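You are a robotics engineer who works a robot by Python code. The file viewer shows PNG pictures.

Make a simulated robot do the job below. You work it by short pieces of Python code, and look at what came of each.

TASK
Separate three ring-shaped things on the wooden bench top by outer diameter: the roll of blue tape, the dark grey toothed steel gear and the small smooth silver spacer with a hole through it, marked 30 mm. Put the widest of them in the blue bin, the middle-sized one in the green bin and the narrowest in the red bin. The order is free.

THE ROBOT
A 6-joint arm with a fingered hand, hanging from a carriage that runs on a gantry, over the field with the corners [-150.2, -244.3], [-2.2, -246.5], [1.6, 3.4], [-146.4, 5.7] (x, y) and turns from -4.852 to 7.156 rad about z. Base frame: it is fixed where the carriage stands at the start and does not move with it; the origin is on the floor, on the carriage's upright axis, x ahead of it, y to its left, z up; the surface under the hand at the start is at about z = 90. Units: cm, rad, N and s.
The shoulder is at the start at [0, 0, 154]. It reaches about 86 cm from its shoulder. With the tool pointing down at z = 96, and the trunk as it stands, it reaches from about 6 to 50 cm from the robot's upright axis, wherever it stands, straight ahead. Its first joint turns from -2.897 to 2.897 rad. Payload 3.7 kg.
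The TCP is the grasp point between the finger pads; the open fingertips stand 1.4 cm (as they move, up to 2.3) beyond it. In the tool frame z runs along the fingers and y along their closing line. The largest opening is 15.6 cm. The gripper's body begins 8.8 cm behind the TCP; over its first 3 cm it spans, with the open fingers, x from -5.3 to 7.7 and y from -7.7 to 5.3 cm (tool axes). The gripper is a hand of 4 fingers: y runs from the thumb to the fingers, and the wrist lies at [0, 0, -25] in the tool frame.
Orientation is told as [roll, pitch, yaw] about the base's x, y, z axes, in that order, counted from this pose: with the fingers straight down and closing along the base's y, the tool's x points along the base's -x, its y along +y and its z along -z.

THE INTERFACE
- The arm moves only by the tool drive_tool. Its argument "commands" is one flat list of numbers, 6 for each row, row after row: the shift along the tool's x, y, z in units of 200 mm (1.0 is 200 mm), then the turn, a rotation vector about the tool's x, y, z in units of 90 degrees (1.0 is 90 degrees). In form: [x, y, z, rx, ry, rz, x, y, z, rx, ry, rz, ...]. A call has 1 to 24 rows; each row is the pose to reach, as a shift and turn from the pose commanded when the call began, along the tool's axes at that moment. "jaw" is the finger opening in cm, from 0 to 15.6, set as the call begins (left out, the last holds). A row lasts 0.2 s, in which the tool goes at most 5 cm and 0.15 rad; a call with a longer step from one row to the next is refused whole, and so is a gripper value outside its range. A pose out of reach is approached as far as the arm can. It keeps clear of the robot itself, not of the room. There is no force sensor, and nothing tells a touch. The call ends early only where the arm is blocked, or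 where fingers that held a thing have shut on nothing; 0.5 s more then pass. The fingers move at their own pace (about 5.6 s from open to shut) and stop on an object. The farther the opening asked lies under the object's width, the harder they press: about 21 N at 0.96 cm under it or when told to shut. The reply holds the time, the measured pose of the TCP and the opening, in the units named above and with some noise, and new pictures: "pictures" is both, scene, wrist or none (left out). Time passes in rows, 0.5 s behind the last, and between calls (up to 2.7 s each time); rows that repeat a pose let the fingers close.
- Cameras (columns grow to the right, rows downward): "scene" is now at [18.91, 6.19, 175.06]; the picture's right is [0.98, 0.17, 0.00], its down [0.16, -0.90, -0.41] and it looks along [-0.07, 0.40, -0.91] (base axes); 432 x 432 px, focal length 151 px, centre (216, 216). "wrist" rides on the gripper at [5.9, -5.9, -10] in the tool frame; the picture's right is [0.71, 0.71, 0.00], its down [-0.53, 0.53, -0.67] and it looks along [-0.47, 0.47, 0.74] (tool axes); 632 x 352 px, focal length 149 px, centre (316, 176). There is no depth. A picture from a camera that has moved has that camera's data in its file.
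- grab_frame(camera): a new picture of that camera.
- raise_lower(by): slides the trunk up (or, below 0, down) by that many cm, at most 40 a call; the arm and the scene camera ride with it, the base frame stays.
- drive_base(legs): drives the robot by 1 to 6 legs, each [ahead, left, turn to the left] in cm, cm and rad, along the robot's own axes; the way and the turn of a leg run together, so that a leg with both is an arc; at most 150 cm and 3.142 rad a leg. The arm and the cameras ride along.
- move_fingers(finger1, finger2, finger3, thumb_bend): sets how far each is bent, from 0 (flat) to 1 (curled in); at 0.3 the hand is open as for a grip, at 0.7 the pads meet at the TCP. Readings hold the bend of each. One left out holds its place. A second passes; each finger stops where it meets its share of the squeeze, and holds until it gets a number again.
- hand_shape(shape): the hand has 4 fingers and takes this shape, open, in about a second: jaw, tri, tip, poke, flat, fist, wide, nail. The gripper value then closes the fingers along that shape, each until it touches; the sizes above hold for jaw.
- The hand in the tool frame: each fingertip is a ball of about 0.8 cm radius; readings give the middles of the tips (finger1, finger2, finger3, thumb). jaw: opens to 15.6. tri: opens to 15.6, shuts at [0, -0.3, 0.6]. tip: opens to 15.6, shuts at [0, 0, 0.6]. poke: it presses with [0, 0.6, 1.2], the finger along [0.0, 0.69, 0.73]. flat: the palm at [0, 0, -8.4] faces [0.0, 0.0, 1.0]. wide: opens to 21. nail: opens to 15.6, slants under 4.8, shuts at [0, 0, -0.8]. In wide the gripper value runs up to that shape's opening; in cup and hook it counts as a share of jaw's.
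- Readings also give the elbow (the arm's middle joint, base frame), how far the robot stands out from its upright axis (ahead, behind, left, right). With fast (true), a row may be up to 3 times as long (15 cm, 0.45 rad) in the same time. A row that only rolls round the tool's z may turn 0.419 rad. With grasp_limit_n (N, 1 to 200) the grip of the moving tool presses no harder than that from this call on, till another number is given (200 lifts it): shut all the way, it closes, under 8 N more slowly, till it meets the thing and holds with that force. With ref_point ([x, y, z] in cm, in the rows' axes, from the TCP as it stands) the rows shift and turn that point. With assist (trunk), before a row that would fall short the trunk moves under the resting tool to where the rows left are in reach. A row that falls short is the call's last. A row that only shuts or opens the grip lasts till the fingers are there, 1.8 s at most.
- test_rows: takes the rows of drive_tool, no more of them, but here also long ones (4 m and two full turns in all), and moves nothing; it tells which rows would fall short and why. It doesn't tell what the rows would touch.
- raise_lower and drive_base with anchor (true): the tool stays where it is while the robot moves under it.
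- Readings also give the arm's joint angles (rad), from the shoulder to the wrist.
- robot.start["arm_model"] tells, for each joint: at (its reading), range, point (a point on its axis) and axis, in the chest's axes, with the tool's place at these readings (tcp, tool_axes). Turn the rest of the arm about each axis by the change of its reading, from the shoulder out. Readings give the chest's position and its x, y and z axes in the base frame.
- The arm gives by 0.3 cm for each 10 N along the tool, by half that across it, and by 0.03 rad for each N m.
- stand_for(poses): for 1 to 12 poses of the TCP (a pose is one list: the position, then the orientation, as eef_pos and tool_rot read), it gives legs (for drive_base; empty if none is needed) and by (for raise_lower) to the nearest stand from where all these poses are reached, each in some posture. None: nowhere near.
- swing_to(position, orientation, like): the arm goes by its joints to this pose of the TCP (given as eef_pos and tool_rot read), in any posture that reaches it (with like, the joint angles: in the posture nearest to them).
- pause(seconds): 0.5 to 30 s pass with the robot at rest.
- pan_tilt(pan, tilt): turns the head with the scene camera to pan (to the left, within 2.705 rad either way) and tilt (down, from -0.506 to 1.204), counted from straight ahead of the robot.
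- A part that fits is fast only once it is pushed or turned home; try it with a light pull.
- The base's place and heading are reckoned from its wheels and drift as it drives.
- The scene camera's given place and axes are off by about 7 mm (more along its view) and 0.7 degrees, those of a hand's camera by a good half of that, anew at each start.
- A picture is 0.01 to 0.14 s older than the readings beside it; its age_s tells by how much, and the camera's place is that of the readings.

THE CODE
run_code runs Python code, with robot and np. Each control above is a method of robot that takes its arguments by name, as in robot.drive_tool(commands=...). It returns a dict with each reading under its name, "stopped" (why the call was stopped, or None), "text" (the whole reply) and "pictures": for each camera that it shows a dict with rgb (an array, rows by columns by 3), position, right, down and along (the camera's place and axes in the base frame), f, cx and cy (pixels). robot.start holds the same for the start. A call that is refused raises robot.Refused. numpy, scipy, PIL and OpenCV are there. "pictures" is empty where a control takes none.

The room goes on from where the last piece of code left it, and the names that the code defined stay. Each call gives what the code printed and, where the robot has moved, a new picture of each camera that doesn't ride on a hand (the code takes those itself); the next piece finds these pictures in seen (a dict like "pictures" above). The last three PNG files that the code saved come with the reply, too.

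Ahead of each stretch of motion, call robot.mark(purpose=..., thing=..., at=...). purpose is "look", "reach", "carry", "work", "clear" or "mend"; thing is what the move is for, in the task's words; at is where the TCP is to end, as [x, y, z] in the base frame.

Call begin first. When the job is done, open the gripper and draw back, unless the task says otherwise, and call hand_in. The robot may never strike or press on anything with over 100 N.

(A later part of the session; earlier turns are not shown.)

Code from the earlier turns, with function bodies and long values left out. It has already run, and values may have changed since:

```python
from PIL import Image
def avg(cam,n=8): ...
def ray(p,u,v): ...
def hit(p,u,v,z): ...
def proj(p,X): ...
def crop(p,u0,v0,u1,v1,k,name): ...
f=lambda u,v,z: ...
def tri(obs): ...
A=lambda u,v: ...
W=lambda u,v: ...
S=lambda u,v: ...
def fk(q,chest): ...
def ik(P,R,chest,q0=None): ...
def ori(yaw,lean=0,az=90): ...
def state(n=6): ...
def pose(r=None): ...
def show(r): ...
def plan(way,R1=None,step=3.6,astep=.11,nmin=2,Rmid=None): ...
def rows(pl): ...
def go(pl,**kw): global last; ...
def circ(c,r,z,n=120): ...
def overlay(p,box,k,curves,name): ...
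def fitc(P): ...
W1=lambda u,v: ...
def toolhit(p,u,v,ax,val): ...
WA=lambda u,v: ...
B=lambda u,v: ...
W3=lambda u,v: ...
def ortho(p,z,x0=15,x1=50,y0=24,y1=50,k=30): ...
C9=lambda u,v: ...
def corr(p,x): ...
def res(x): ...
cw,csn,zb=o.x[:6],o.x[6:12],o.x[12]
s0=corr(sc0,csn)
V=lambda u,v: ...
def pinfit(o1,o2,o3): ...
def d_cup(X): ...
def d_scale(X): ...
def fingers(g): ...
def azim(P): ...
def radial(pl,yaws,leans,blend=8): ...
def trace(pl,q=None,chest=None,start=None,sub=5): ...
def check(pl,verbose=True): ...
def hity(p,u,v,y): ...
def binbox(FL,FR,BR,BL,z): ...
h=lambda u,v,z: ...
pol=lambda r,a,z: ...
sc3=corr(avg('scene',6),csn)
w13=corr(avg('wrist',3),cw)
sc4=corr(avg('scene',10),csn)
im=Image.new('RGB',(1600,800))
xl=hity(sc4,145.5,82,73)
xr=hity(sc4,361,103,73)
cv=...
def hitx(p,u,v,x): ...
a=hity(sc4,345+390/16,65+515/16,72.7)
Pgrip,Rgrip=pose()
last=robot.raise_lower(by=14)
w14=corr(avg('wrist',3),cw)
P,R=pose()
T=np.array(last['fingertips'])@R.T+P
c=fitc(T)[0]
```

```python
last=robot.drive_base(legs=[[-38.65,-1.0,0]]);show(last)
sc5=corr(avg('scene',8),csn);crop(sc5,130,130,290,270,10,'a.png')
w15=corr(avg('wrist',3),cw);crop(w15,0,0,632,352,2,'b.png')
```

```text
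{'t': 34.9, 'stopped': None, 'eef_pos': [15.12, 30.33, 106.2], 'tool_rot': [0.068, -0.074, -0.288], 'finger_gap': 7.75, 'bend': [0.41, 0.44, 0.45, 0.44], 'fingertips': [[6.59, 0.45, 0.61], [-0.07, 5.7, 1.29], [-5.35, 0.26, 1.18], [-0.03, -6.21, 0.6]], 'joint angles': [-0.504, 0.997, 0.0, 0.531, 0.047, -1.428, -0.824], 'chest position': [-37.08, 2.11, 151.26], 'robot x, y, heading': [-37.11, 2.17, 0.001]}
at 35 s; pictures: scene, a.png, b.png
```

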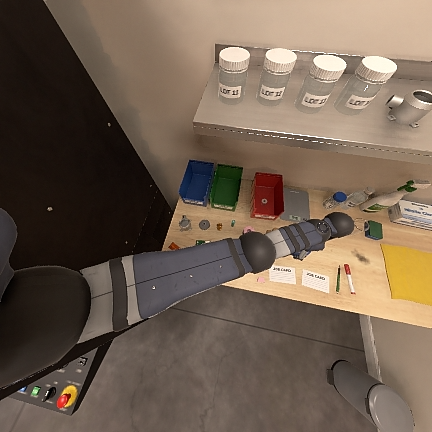

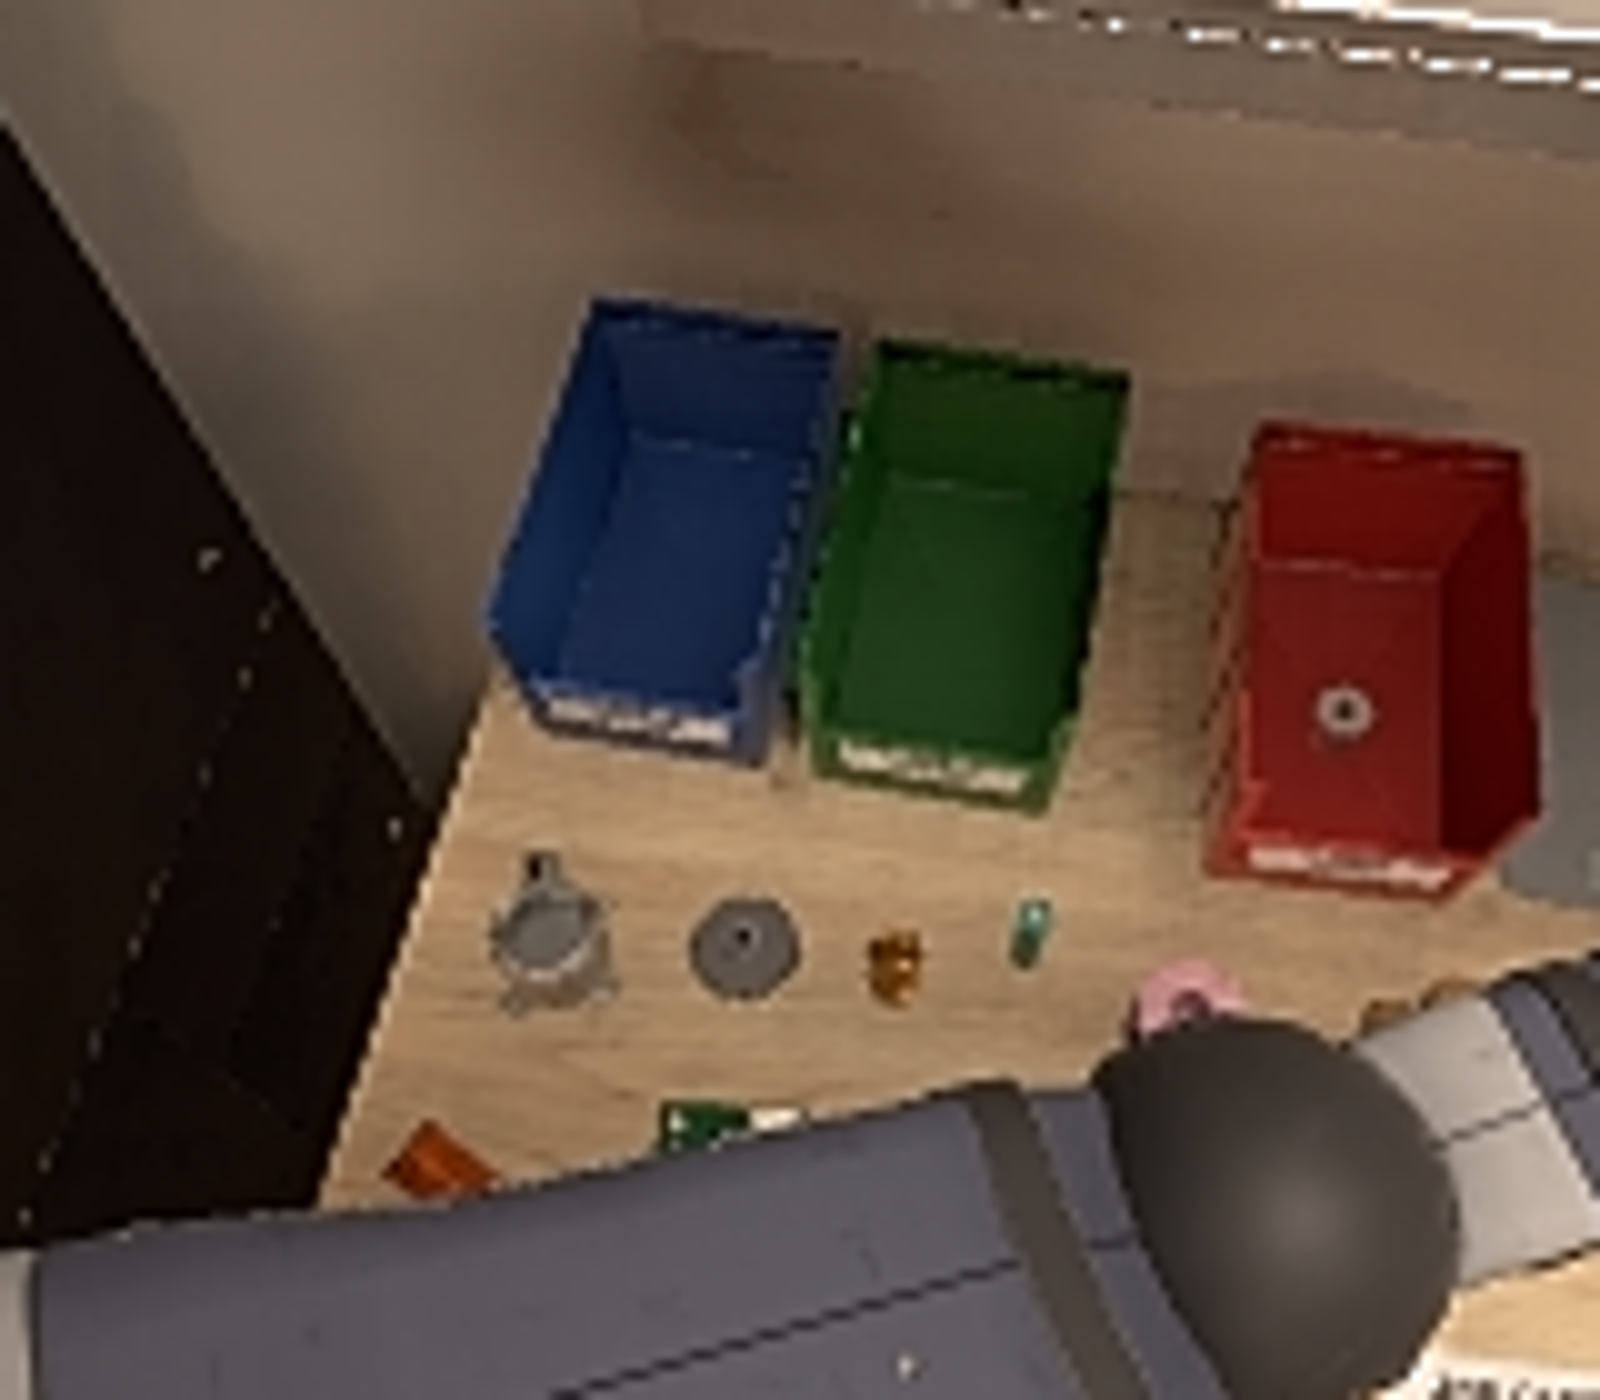

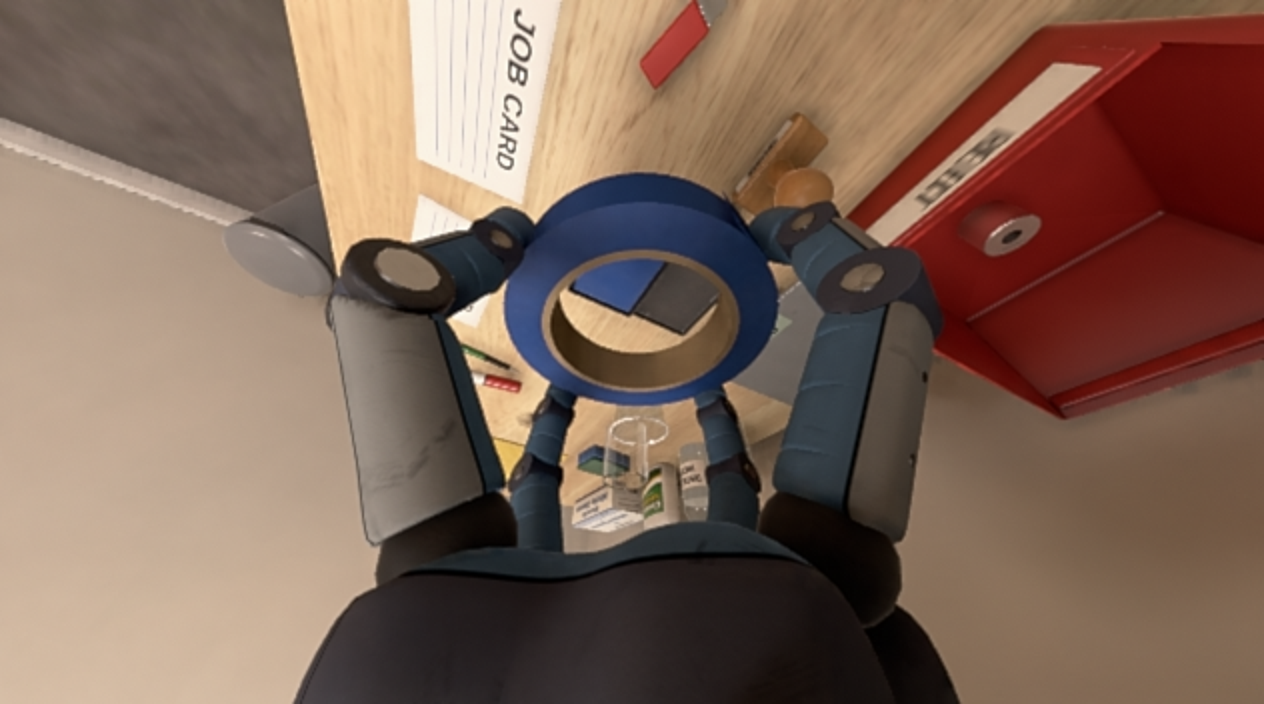

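```python
G=lambda a,b:(sc5,130+a/10,130+b/10)
bb={n:hit(*G(*a),102.3) for n,a in dict(bBL=(595,297),bBR=(843,333),bFL=(487,620),bFR=(772,660),gBL=(878,338),gBR=(1133,373),gFL=(797,672),gFR=(1080,718),rBL=(1260,422),rFR=(1543,815)).items()}
for n in bb: print(n,bb[n])
print('gear',fitc([hit(*G(*a),90.8) for a in[(692,950),(800,945),(748,897),(742,998)]]),tri([G(744,937),(sc3,70+383/7,70+931/7)]))
print('housing top',tri([G(543,935),(sc3,70+203/7,70+922/7)]),'brass top',tri([G(893,948),(sc3,70+470/7,70+930/7)]))
print('dot',tri([(s0,199/3,686/3),(sc5,51,209.5)]))
ch=np.array(last['chest position']);P,R=pose()
bx=np.mean([bb[k][0] for k in('bBL','bBR','bFL','bFR')]);print('blue x',bx)
r0=np.hypot(*(P-ch)[:2]);a0=azim(P);print(r0,a0)
goal=[bx+.15,ch[1]+r0-.2,106.2];a1=azim(goal)
pl=radial(plan([pol(r0/np.cos(np.radians((a1-a0)/4)),a0+(a1-a0)/4,106.2),pol(r0/np.cos(np.radians((a1-a0)/4))-.1,a0+3*(a1-a0)/4,106.2),goal],ori(45,5.7),step=4.2),([0,1],[a0-45,45]),([0,1],[5.7,5.7]),blend=10)
assert check(pl)<.1 and trace(pl)[:,7].min()>-1.5 and abs(bx+37.4)<1.5
go(pl)
w16=corr(avg('wrist',4),cw);crop(w16,0,0,632,352,3,'a.png')
```

```text
bBL [-44.76  71.36 102.3 ]
bBR [-29.93  71.29 102.3 ]
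bFL [-44.92  48.67 102.3 ]
bFR [-29.63  48.95 102.3 ]
gBL [-27.87  71.28 102.3 ]
gBR [-13.03  71.36 102.3 ]
gFL [-28.21  48.47 102.3 ]
gFR [-13.38  48.37 102.3 ]
rBL [ -5.6   69.13 102.3 ]
rFR [ 10.06  46.99 102.3 ]
gear (array([-29.3 ,  37.14,   3.02]), np.float64(0.003960708365175147)) (array([-29.42,  37.26,  91.63]), [array([-0.08,  0.22]), array([ 0.07, -0.25])])
housing top (array([-39.8 ,  34.74,  93.9 ]), [array([-0.03,  0.06]), array([ 0.02, -0.07])]) brass top (array([-21.01,  36.73,  95.37]), [array([-0.06,  0.18]), array([ 0.06, -0.2 ])])
dot (array([124.22, -14.81, 277.01]), [array([12.23, -5.44]), array([-12.24,   4.39])])
blue x -37.31068924500319
59.33977081182569 28.396233384490383
[[ 14.3   31.81 106.2   -0.53   1.     0.52   0.03  -1.42  -0.81   0.   -10.77  17.49 135.91]
 [ 13.18  33.66 106.2   -0.56   1.     0.52   0.02  -1.42  -0.8    0.   -11.31  18.41 135.95]
 [ 11.77  35.83 106.2   -0.61   1.     0.52   0.01  -1.42  -0.8    0.   -12.    19.5  135.99]
 [ 10.04  38.22 106.2   -0.65   1.     0.51   0.    -1.42  -0.79   0.   -12.85  20.69 136.03]
 [  7.98  40.77 106.2   -0.71   1.01   0.51   0.    -1.42  -0.79   0.   -13.9   22.   136.05]
 [  5.6   43.38 106.2   -0.77   1.01   0.51   0.    -1.42  -0.79   0.   -15.13  23.34 136.04]
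 [  2.91  45.98 106.2   -0.83   1.     0.51   0.    -1.42  -0.79   0.   -16.52  24.67 136.01]
 [ -0.07  48.49 106.2   -0.9    1.     0.52   0.    -1.42  -0.79   0.   -18.07  25.95 135.94]
 [ -3.3   50.87 106.2   -0.96   1.     0.52   0.    -1.42  -0.79   0.   -19.74  27.14 135.86]
 [ -6.73  53.05 106.2   -1.03   1.     0.53   0.    -1.43  -0.79   0.   -21.51  28.24 135.8 ]
 [-10.29  55.   106.2   -1.1    1.     0.53   0.    -1.43  -0.79   0.   -23.34  29.24 135.78]
 [-13.92  56.69 106.2   -1.17   1.     0.53   0.    -1.43  -0.79   0.   -25.21  30.11 135.78]
 [-17.57  58.09 106.2   -1.24   1.     0.53   0.    -1.43  -0.78   0.   -27.07  30.82 135.77]
 [-21.14  59.2  106.2   -1.3    1.     0.53   0.    -1.43  -0.78   0.   -28.91  31.38 135.74]
 [-24.58  60.03 106.2   -1.36   0.99   0.54   0.    -1.43  -0.78   0.   -30.68  31.78 135.68]
 [-27.8   60.6  106.2   -1.41   0.99   0.54   0.    -1.43  -0.78   0.   -32.33  32.05 135.6 ]
 [-30.73  60.96 106.2   -1.46   0.99   0.55   0.    -1.44  -0.78   0.   -33.83  32.21 135.52]
 [-33.31  61.16 106.2   -1.51   0.99   0.55   0.    -1.44  -0.78   0.   -35.16  32.29 135.45]
 [-35.47  61.24 106.2   -1.54   0.98   0.56   0.    -1.44  -0.78   0.   -36.26  32.31 135.4 ]
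 [-37.16  61.25 106.2   -1.57   0.98   0.56   0.    -1.44  -0.78   0.   -37.12  32.3  135.37]]
every row is in reach
fingertips at the last pose, as now bent (base frame): [[-42.0, 57.1, 105.1], [-41.0, 65.6, 105.3], [-33.5, 65.5, 105.3], [-32.7, 57.0, 105.1]]
{'t': 39.4, 'stopped': None, 'eef_pos': [-37.29, 61.26, 106.23], 'tool_rot': [0.069, -0.065, 0.783], 'finger_gap': 7.75, 'bend': [0.41, 0.44, 0.45, 0.44], 'fingertips': [[6.59, 0.45, 0.61], [-0.07, 5.7, 1.29], [-5.35, 0.26, 1.18], [-0.03, -6.21, 0.6]], 'joint angles': [-1.573, 1.002, 0.0, 0.525, -0.003, -1.431, -0.777], 'chest position': [-37.12, 2.1, 151.26], 'robot x, y, heading': [-37.14, 2.17, 0.001]}
at 39 s; pictures: scene, a.png
```

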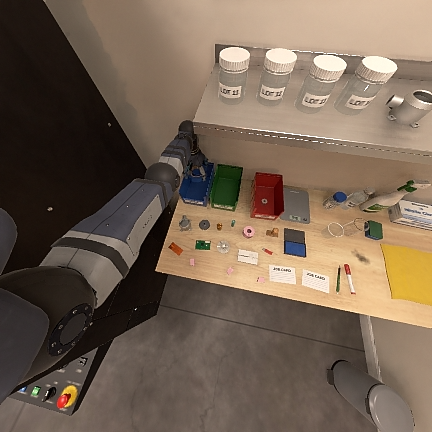

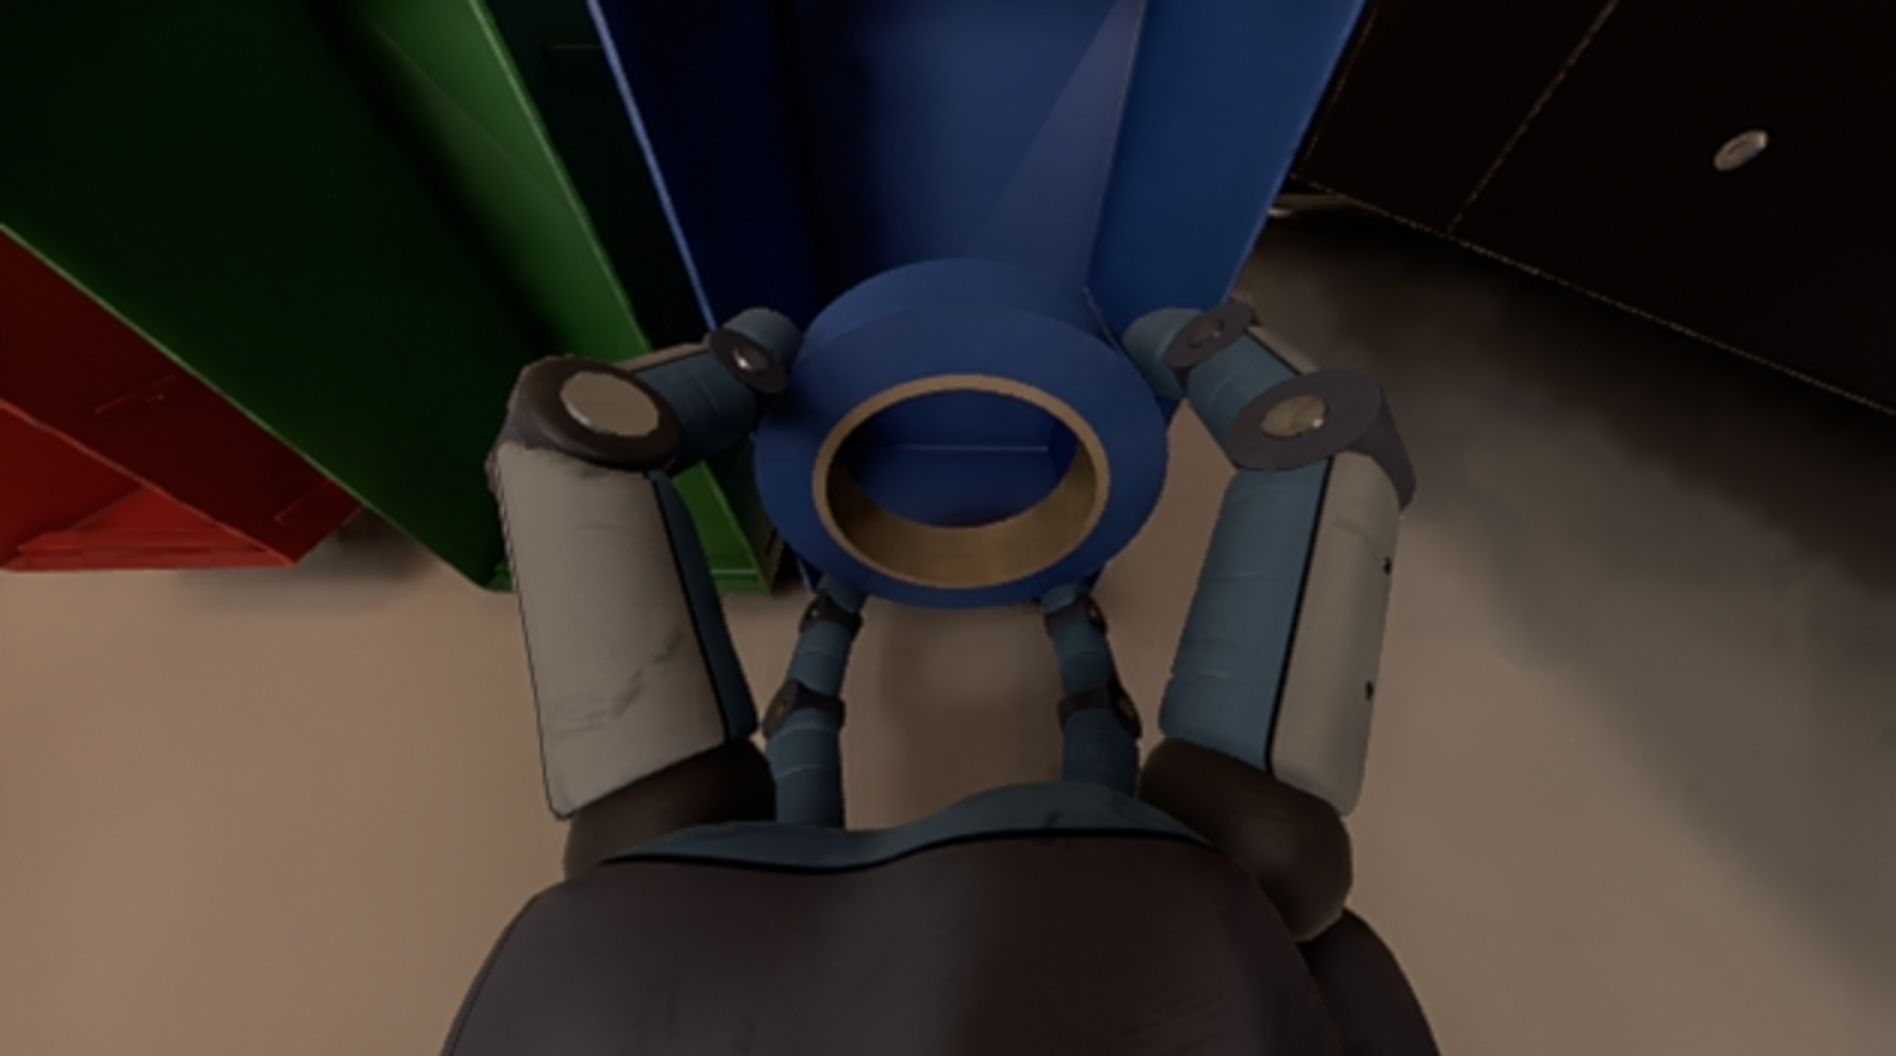

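```python
h=lambda a,b,z:hit(w16,a/3,b/3,z)
print('rim',[h(*a,102.3) for a in[(592,0),(712,325),(808,585),(1362,0),(1232,292),(1100,570)]])
print('floor',[h(*a,90.3) for a in[(1142,0),(1086,285),(1048,449),(785,20),(820,290)]])
P,R=pose()
for n,q in dict(thPIP=toolhit(w16,610/3,405/3,0,1.0),f1PIP=toolhit(w16,1295/3,415/3,1,-.7),f1DIP=toolhit(w16,1205/3,332/3,1,-.5)).items(): print(n,q,P+R@q)
print('outer',h(486,465,111.3),h(1415,490,111.3))
print('tape',fitc([h(*a,92.4+P[2]-Pgrip[2]) for a in[(756,455),(1167,450),(962,306),(962,607)]]))
```

```text
rim [array([-30.17,  51.56, 102.3 ]), array([-30.1 ,  57.74, 102.3 ]), array([-29.97,  71.03, 102.3 ]), array([-44.95,  51.41, 102.3 ]), array([-45.  ,  56.69, 102.3 ]), array([-44.69,  69.62, 102.3 ])]
floor [array([-44.1 ,  51.01,  90.3 ]), array([-44.37,  60.7 ,  90.3 ]), array([-44.26,  71.47,  90.3 ]), array([-30.92,  51.62,  90.3 ]), array([-30.31,  61.08,  90.3 ])]
thPIP [ 1.   -7.19 -5.15] [-32.9   55.01 110.8 ]
f1PIP [ 7.04 -0.7  -4.64] [-41.76  55.37 110.35]
f1DIP [ 7.17 -0.5  -1.25] [-42.    55.75 106.98]
outer [-31.34  55.55 111.3 ] [-43.12  55.87 111.3 ]
tape (array([-37.43,  60.92,   5.5 ]), np.float64(0.07046619526340514))
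at 39 s; pictures: none, as the robot has not moved
```

```python
last=robot.raise_lower(by=-13.3);show(last)
w17=corr(avg('wrist',4),cw)
im=np.clip((w17['rgb']/255.)**.7*255,0,255).astype('u1');Image.fromarray(im).resize((1896,1056),Image.BICUBIC).save('a.png')
```

```text
{'t': 41.5, 'stopped': None, 'eef_pos': [-37.24, 61.29, 92.93], 'tool_rot': [0.069, -0.065, 0.783], 'finger_gap': 7.75, 'bend': [0.41, 0.44, 0.45, 0.44], 'fingertips': [[6.59, 0.45, 0.61], [-0.07, 5.7, 1.29], [-5.35, 0.26, 1.18], [-0.03, -6.21, 0.6]], 'joint angles': [-1.573, 0.998, 0.0, 0.531, -0.005, -1.433, -0.777], 'chest position': [-36.97, 2.14, 137.93], 'robot x, y, heading': [-37.14, 2.17, 0.001]}
at 41 s; pictures: scene, a.png
```

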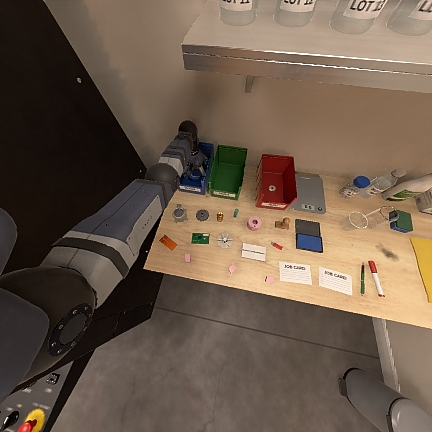

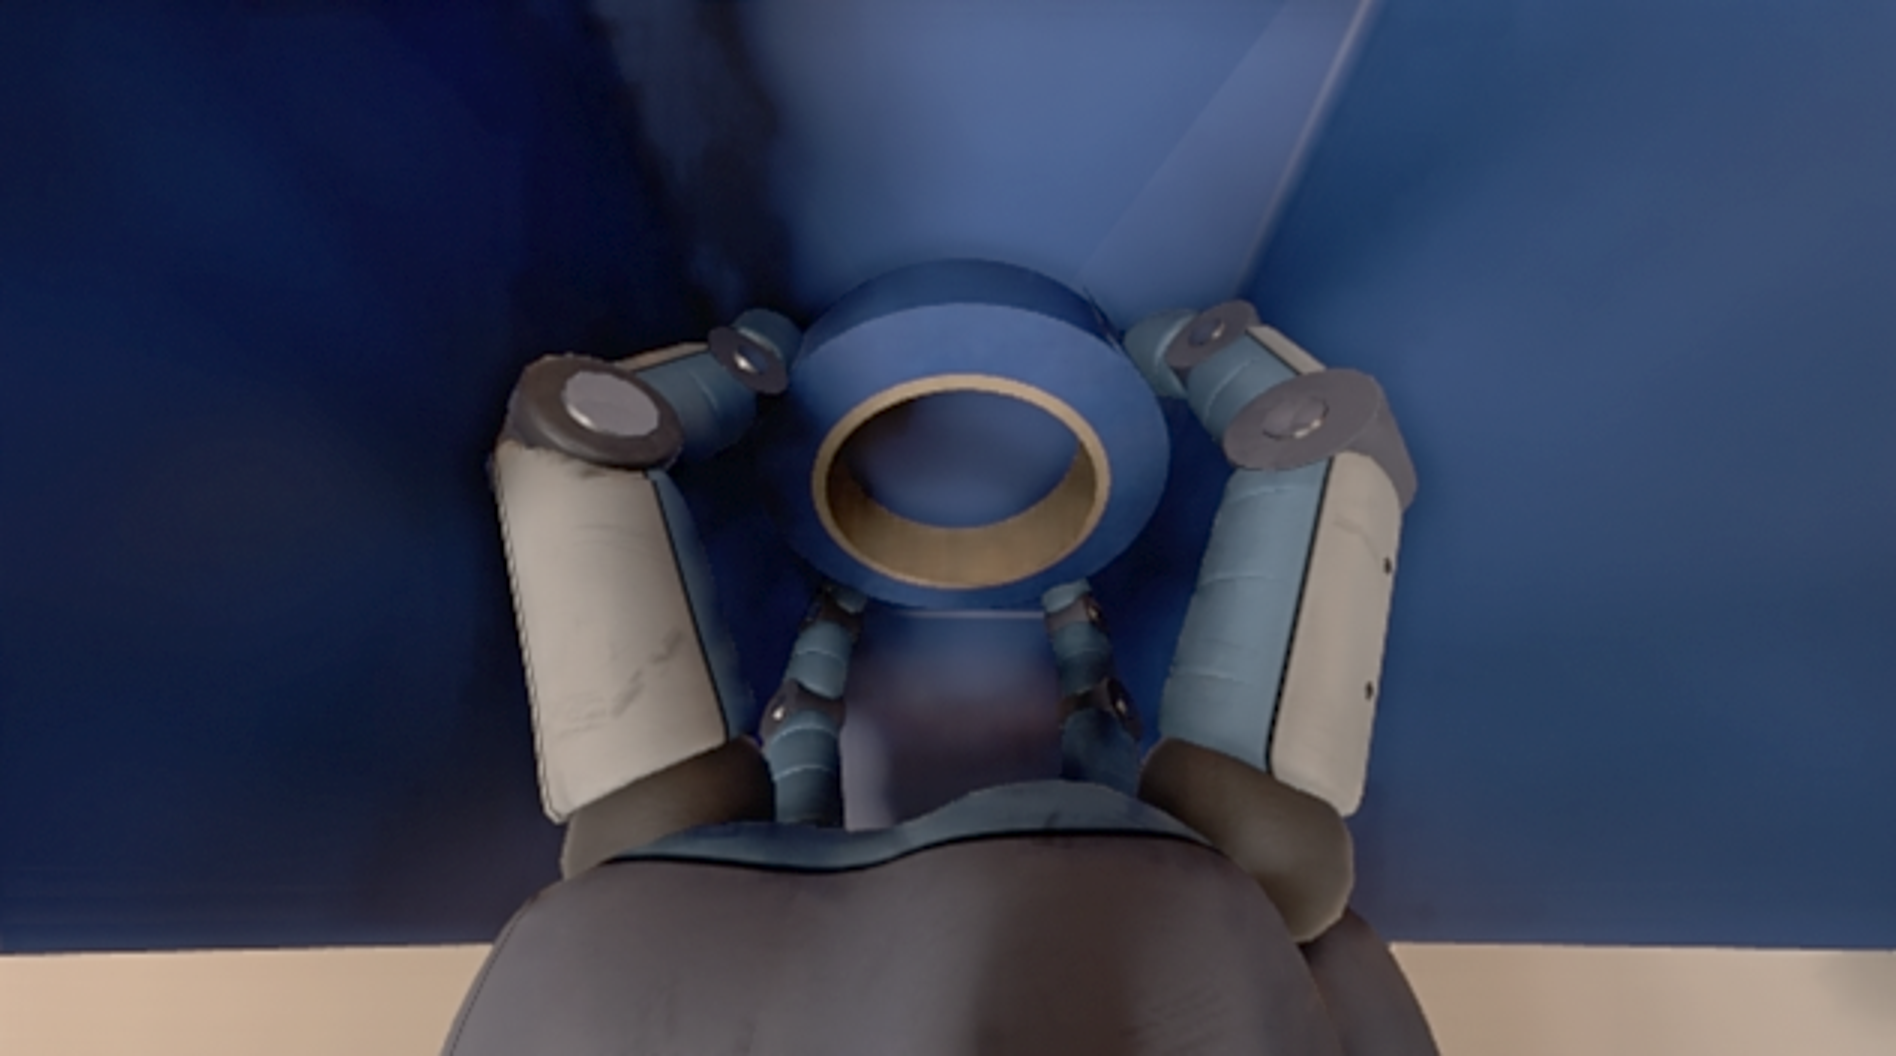

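```python
P,R=pose()
pl=plan([[P[0]-.25,P[1],92.47]],R,nmin=1)
assert check(pl,False)<.1
go(pl)
robot.mark(purpose='clear',thing='roll of blue tape',at=[-37.5,61.3,105.5])
last=robot.drive_tool(commands=[0]*6,jaw=12.7);show(last)
w18=corr(avg('wrist',4),cw)
im=np.clip((w18['rgb']/255.)**.7*255,0,255).astype('u1');Image.fromarray(im).resize((1896,1056),Image.BICUBIC).save('a.png')
sc6=corr(avg('scene',8),csn);crop(sc6,160,195,250,260,16,'b.png')
print('estop',tri([(sc5,63,402),(sc6,29,424)]))
```

```text
{'t': 42.3, 'stopped': None, 'eef_pos': [-37.43, 61.43, 92.52], 'tool_rot': [0.071, -0.071, 0.781], 'finger_gap': 7.74, 'bend': [0.41, 0.44, 0.45, 0.44], 'fingertips': [[6.46, 0.43, 0.68], [-0.07, 5.7, 1.29], [-5.35, 0.26, 1.18], [-0.03, -6.21, 0.6]], 'joint angles': [-1.576, 1.002, 0.0, 0.506, -0.002, -1.408, -0.775], 'chest position': [-36.97, 2.15, 137.92], 'robot x, y, heading': [-37.14, 2.17, 0.001]}
{'t': 43.6, 'stopped': None, 'eef_pos': [-37.4, 61.3, 92.53], 'tool_rot': [0.071, -0.069, 0.781], 'finger_gap': 12.68, 'bend': [0.38, 0.38, 0.4, 0.41], 'fingertips': [[7.13, 0.15, 0.64], [-0.04, 6.92, 1.11], [-6.65, 0.08, 1.17], [0.06, -6.86, 0.63]], 'joint angles': [-1.576, 1.005, 0.0, 0.499, -0.002, -1.407, -0.773], 'chest position': [-36.98, 2.15, 137.92], 'robot x, y, heading': [-37.14, 2.17, 0.001]}
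estop (array([-75.91, -49.48,  76.35]), [array([-0.08, -1.92]), array([-0.1 ,  2.48])])
at 44 s; pictures: scene, a.png, b.png
```

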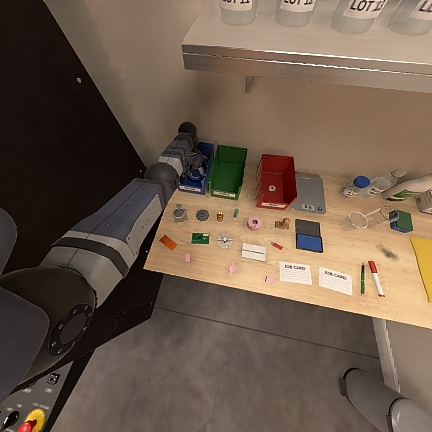

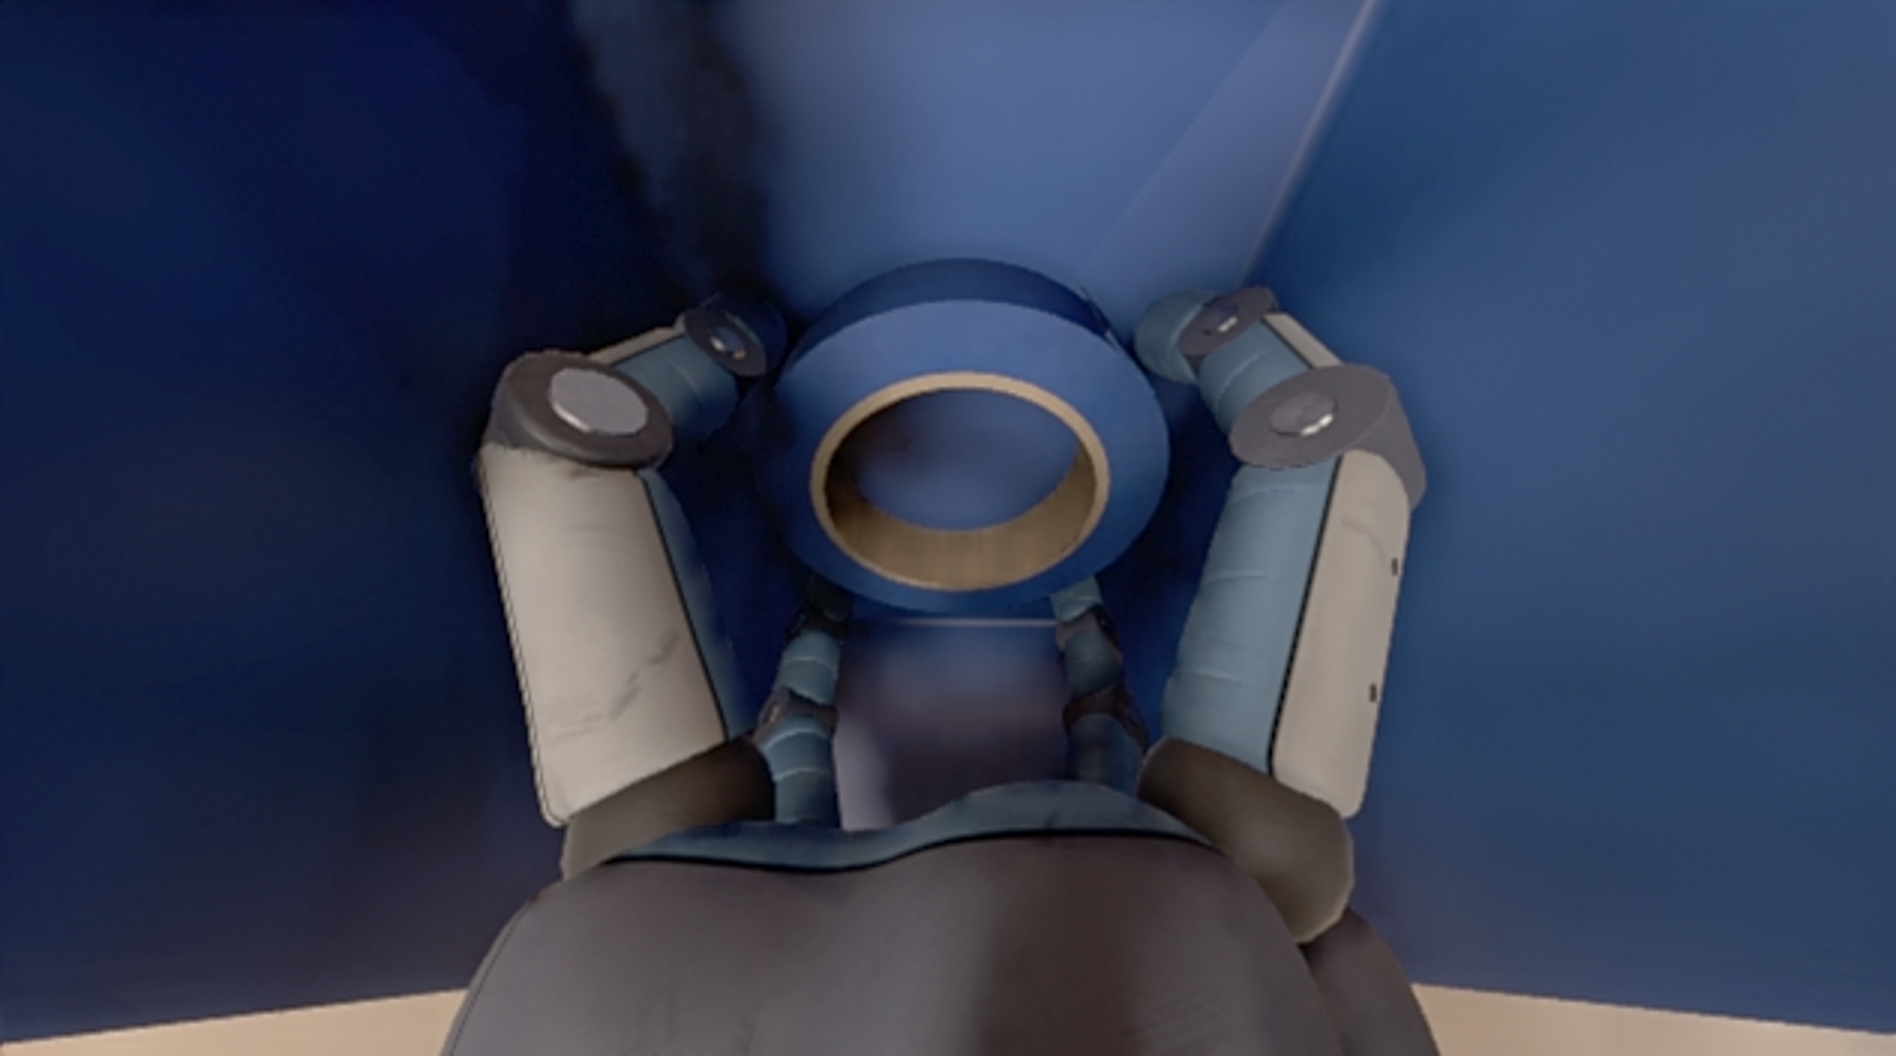

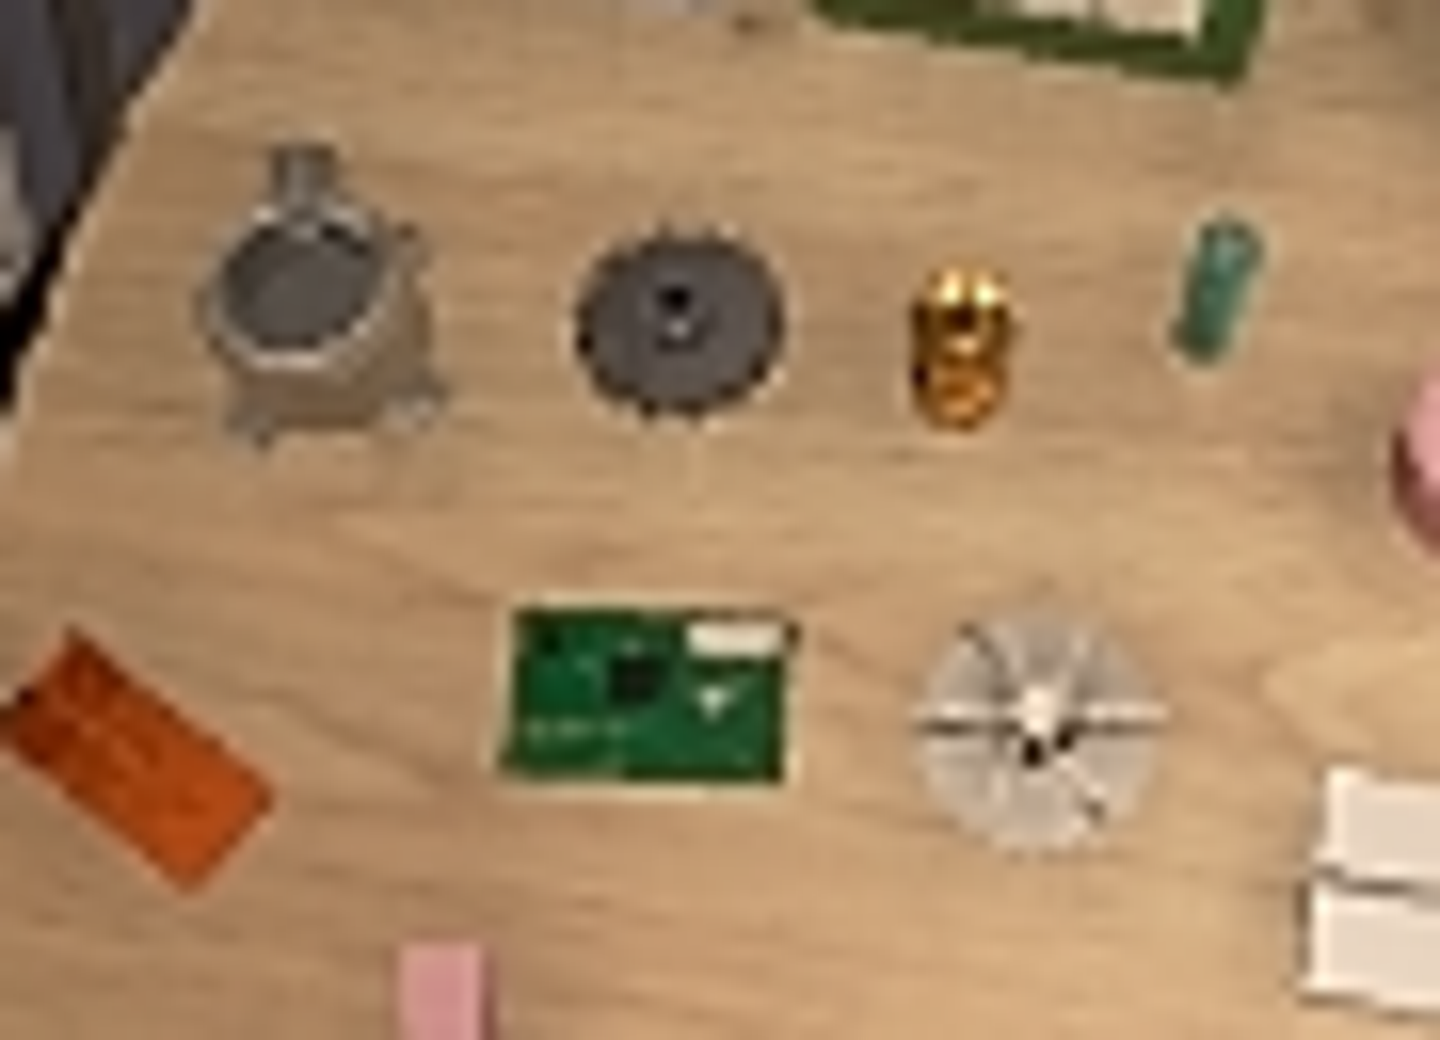

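```python
last=robot.raise_lower(by=13);show(last)
w19=corr(avg('wrist',3),cw)
im=np.clip((w19['rgb']/255.)**.7*255,0,255).astype('u1');Image.fromarray(im).resize((1264,704),Image.BICUBIC).save('a.png')
G6=lambda a,b:(sc6,160+a/16,195+b/16)
print('gear',fitc([hit(*G6(*a),90.6) for a in[(575,325),(788,322),(682,230),(678,418)]]),'hub',tri([G6(675,298),G(744,937),(sc3,70+383/7,70+931/7)]))
print('housing top',tri([G6(303,284),G(548,928),(sc3,70+203/7,70+922/7)]),'feet',[hit(*G6(*a),90.4) for a in[(412,238),(440,405),(245,435)]],'spout',hit(*G6(305,150),93))
print('brass base',hit(*G6(957,395),90.3))
```

```text
{'t': 45.8, 'stopped': None, 'eef_pos': [-37.5, 61.27, 105.44], 'tool_rot': [0.071, -0.069, 0.781], 'finger_gap': 12.74, 'bend': [0.38, 0.37, 0.37, 0.37], 'fingertips': [[7.07, 0.15, 0.59], [0.0, 7.17, 0.49], [-7.13, 0.04, 0.6], [0.01, -7.23, 0.58]], 'joint angles': [-1.576, 1.004, 0.0, 0.503, -0.002, -1.408, -0.773], 'chest position': [-36.99, 2.08, 150.82], 'robot x, y, heading': [-37.14, 2.17, 0.001]}
gear (array([-29.45,  37.13,   3.15]), np.float64(0.0529411804258042)) hub (array([-29.54,  37.36,  91.52]), [array([0.21, 0.28]), array([-0.23,  0.09]), array([ 0.05, -0.36])])
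housing top (array([-39.68,  34.9 ,  94.09]), [array([0.24, 0.08]), array([-0.32,  0.4 ]), array([ 0.13, -0.52])]) feet [array([-38.2 ,  38.52,  90.4 ]), array([-35.98,  33.32,  90.4 ]), array([-41.41,  31.37,  90.4 ])] spout [-41.32  39.65  93.  ]
brass base [-20.92  36.39  90.3 ]
at 46 s; pictures: scene, a.png
```

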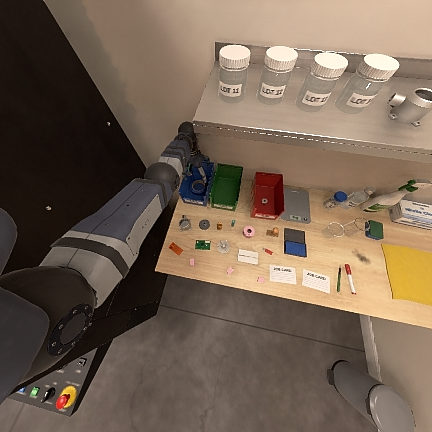

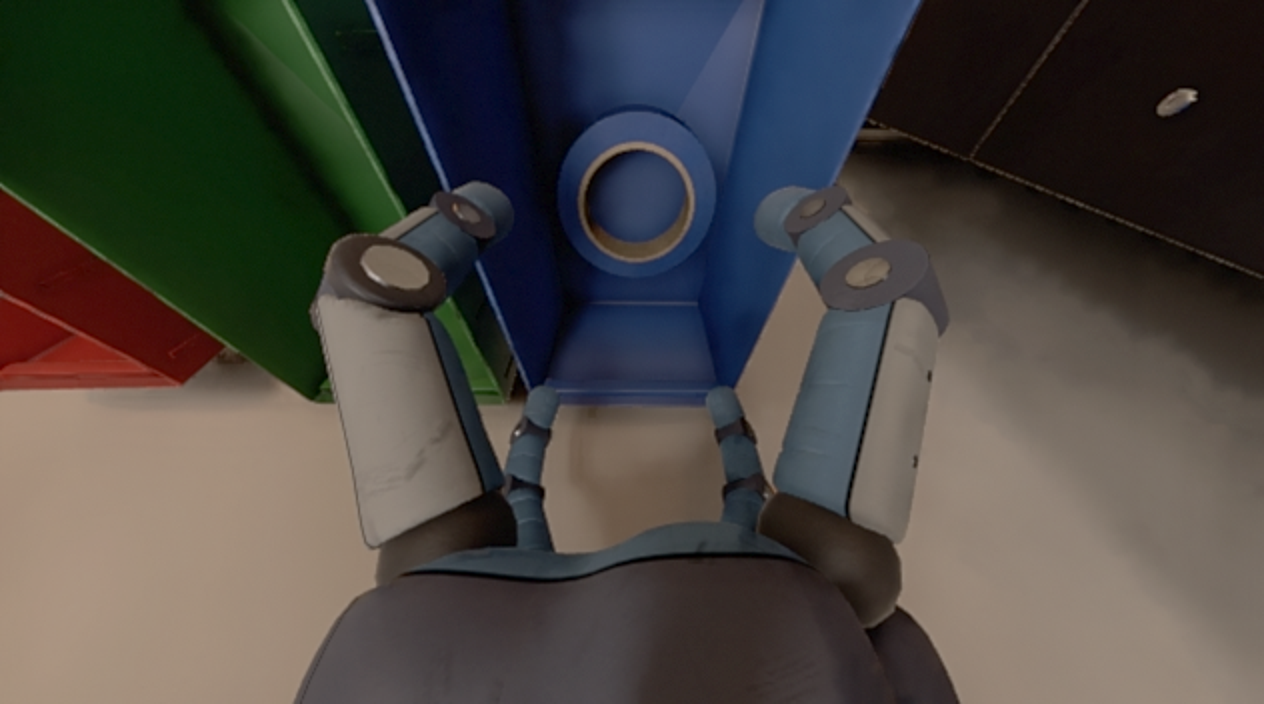

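```python
gp=np.array([-29.45,37.15])
robot.mark(purpose='reach',thing='dark grey steel gear',at=[-29.45,37.15,91.5])
last=robot.drive_base(legs=[[7.7,-19.0,0]]);show(last)
ch=np.array(last['chest position']);r0=np.linalg.norm(gp-ch[:2]);zh=ch[2]-25-np.sqrt(60.0**2-r0**2);print(r0,zh)
P,R=pose()
pl=radial(plan([[*gp,zh]],ori(45),step=2.2),([0,1],[45,45]),([0,1],[5.7,0]),blend=3)
assert check(pl)<.1 and trace(pl)[:,7].min()>-1.5
go(pl,jaw=8.2)
w20=corr(avg('wrist',4),cw);crop(w20,0,0,632,352,3,'a.png');crop(w20,275,90,355,165,14,'b.png')
```

```text
{'t': 47.5, 'stopped': None, 'eef_pos': [-29.55, 42.51, 105.52], 'tool_rot': [0.069, -0.067, 0.779], 'finger_gap': 12.74, 'bend': [0.38, 0.37, 0.37, 0.37], 'fingertips': [[7.07, 0.15, 0.59], [0.0, 7.17, 0.49], [-7.13, 0.04, 0.6], [0.01, -7.23, 0.58]], 'joint angles': [-1.576, 1.004, 0.0, 0.504, -0.003, -1.408, -0.773], 'chest position': [-29.3, -16.79, 150.83], 'robot x, y, heading': [-29.51, -16.83, 0.001]}
53.94020856466908 99.5535105084412
[[-29.54  41.72 104.64  -1.57   0.98   0.52  -0.    -1.42  -0.78   0.   -29.41  13.38 134.89]
 [-29.51  40.51 103.29  -1.57   0.94   0.56   0.    -1.44  -0.78   0.   -29.41  12.7  133.66]
 [-29.49  39.15 101.78  -1.57   0.9    0.58   0.    -1.45  -0.78   0.   -29.4   12.06 132.61]
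 [-29.46  37.94 100.43  -1.57   0.88   0.59   0.    -1.45  -0.78   0.   -29.39  11.53 131.8 ]
 [-29.45  37.15  99.55  -1.57   0.86   0.59   0.    -1.45  -0.78   0.   -29.38  11.21 131.33]]
every row is in reach
fingertips at the last pose, as now bent (base frame): [[-34.6, 32.1, 98.9], [-34.6, 42.1, 98.9], [-24.4, 42.1, 98.9], [-24.4, 31.9, 98.9]]
{'t': 49.0, 'stopped': None, 'eef_pos': [-29.25, 36.92, 99.3], 'tool_rot': [0.0, 0.0, 0.784], 'finger_gap': 8.28, 'bend': [0.5, 0.5, 0.5, 0.47], 'fingertips': [[4.59, -0.09, 0.53], [-0.04, 4.6, 0.62], [-4.58, -0.06, 0.56], [-0.04, -5.16, 0.58]], 'joint angles': [-1.576, 0.85, 0.0, 0.6, 0.012, -1.447, -0.792], 'chest position': [-29.28, -16.88, 150.82], 'robot x, y, heading': [-29.75, -16.82, -0.001]}
at 49 s; pictures: scene, a.png, b.png
```

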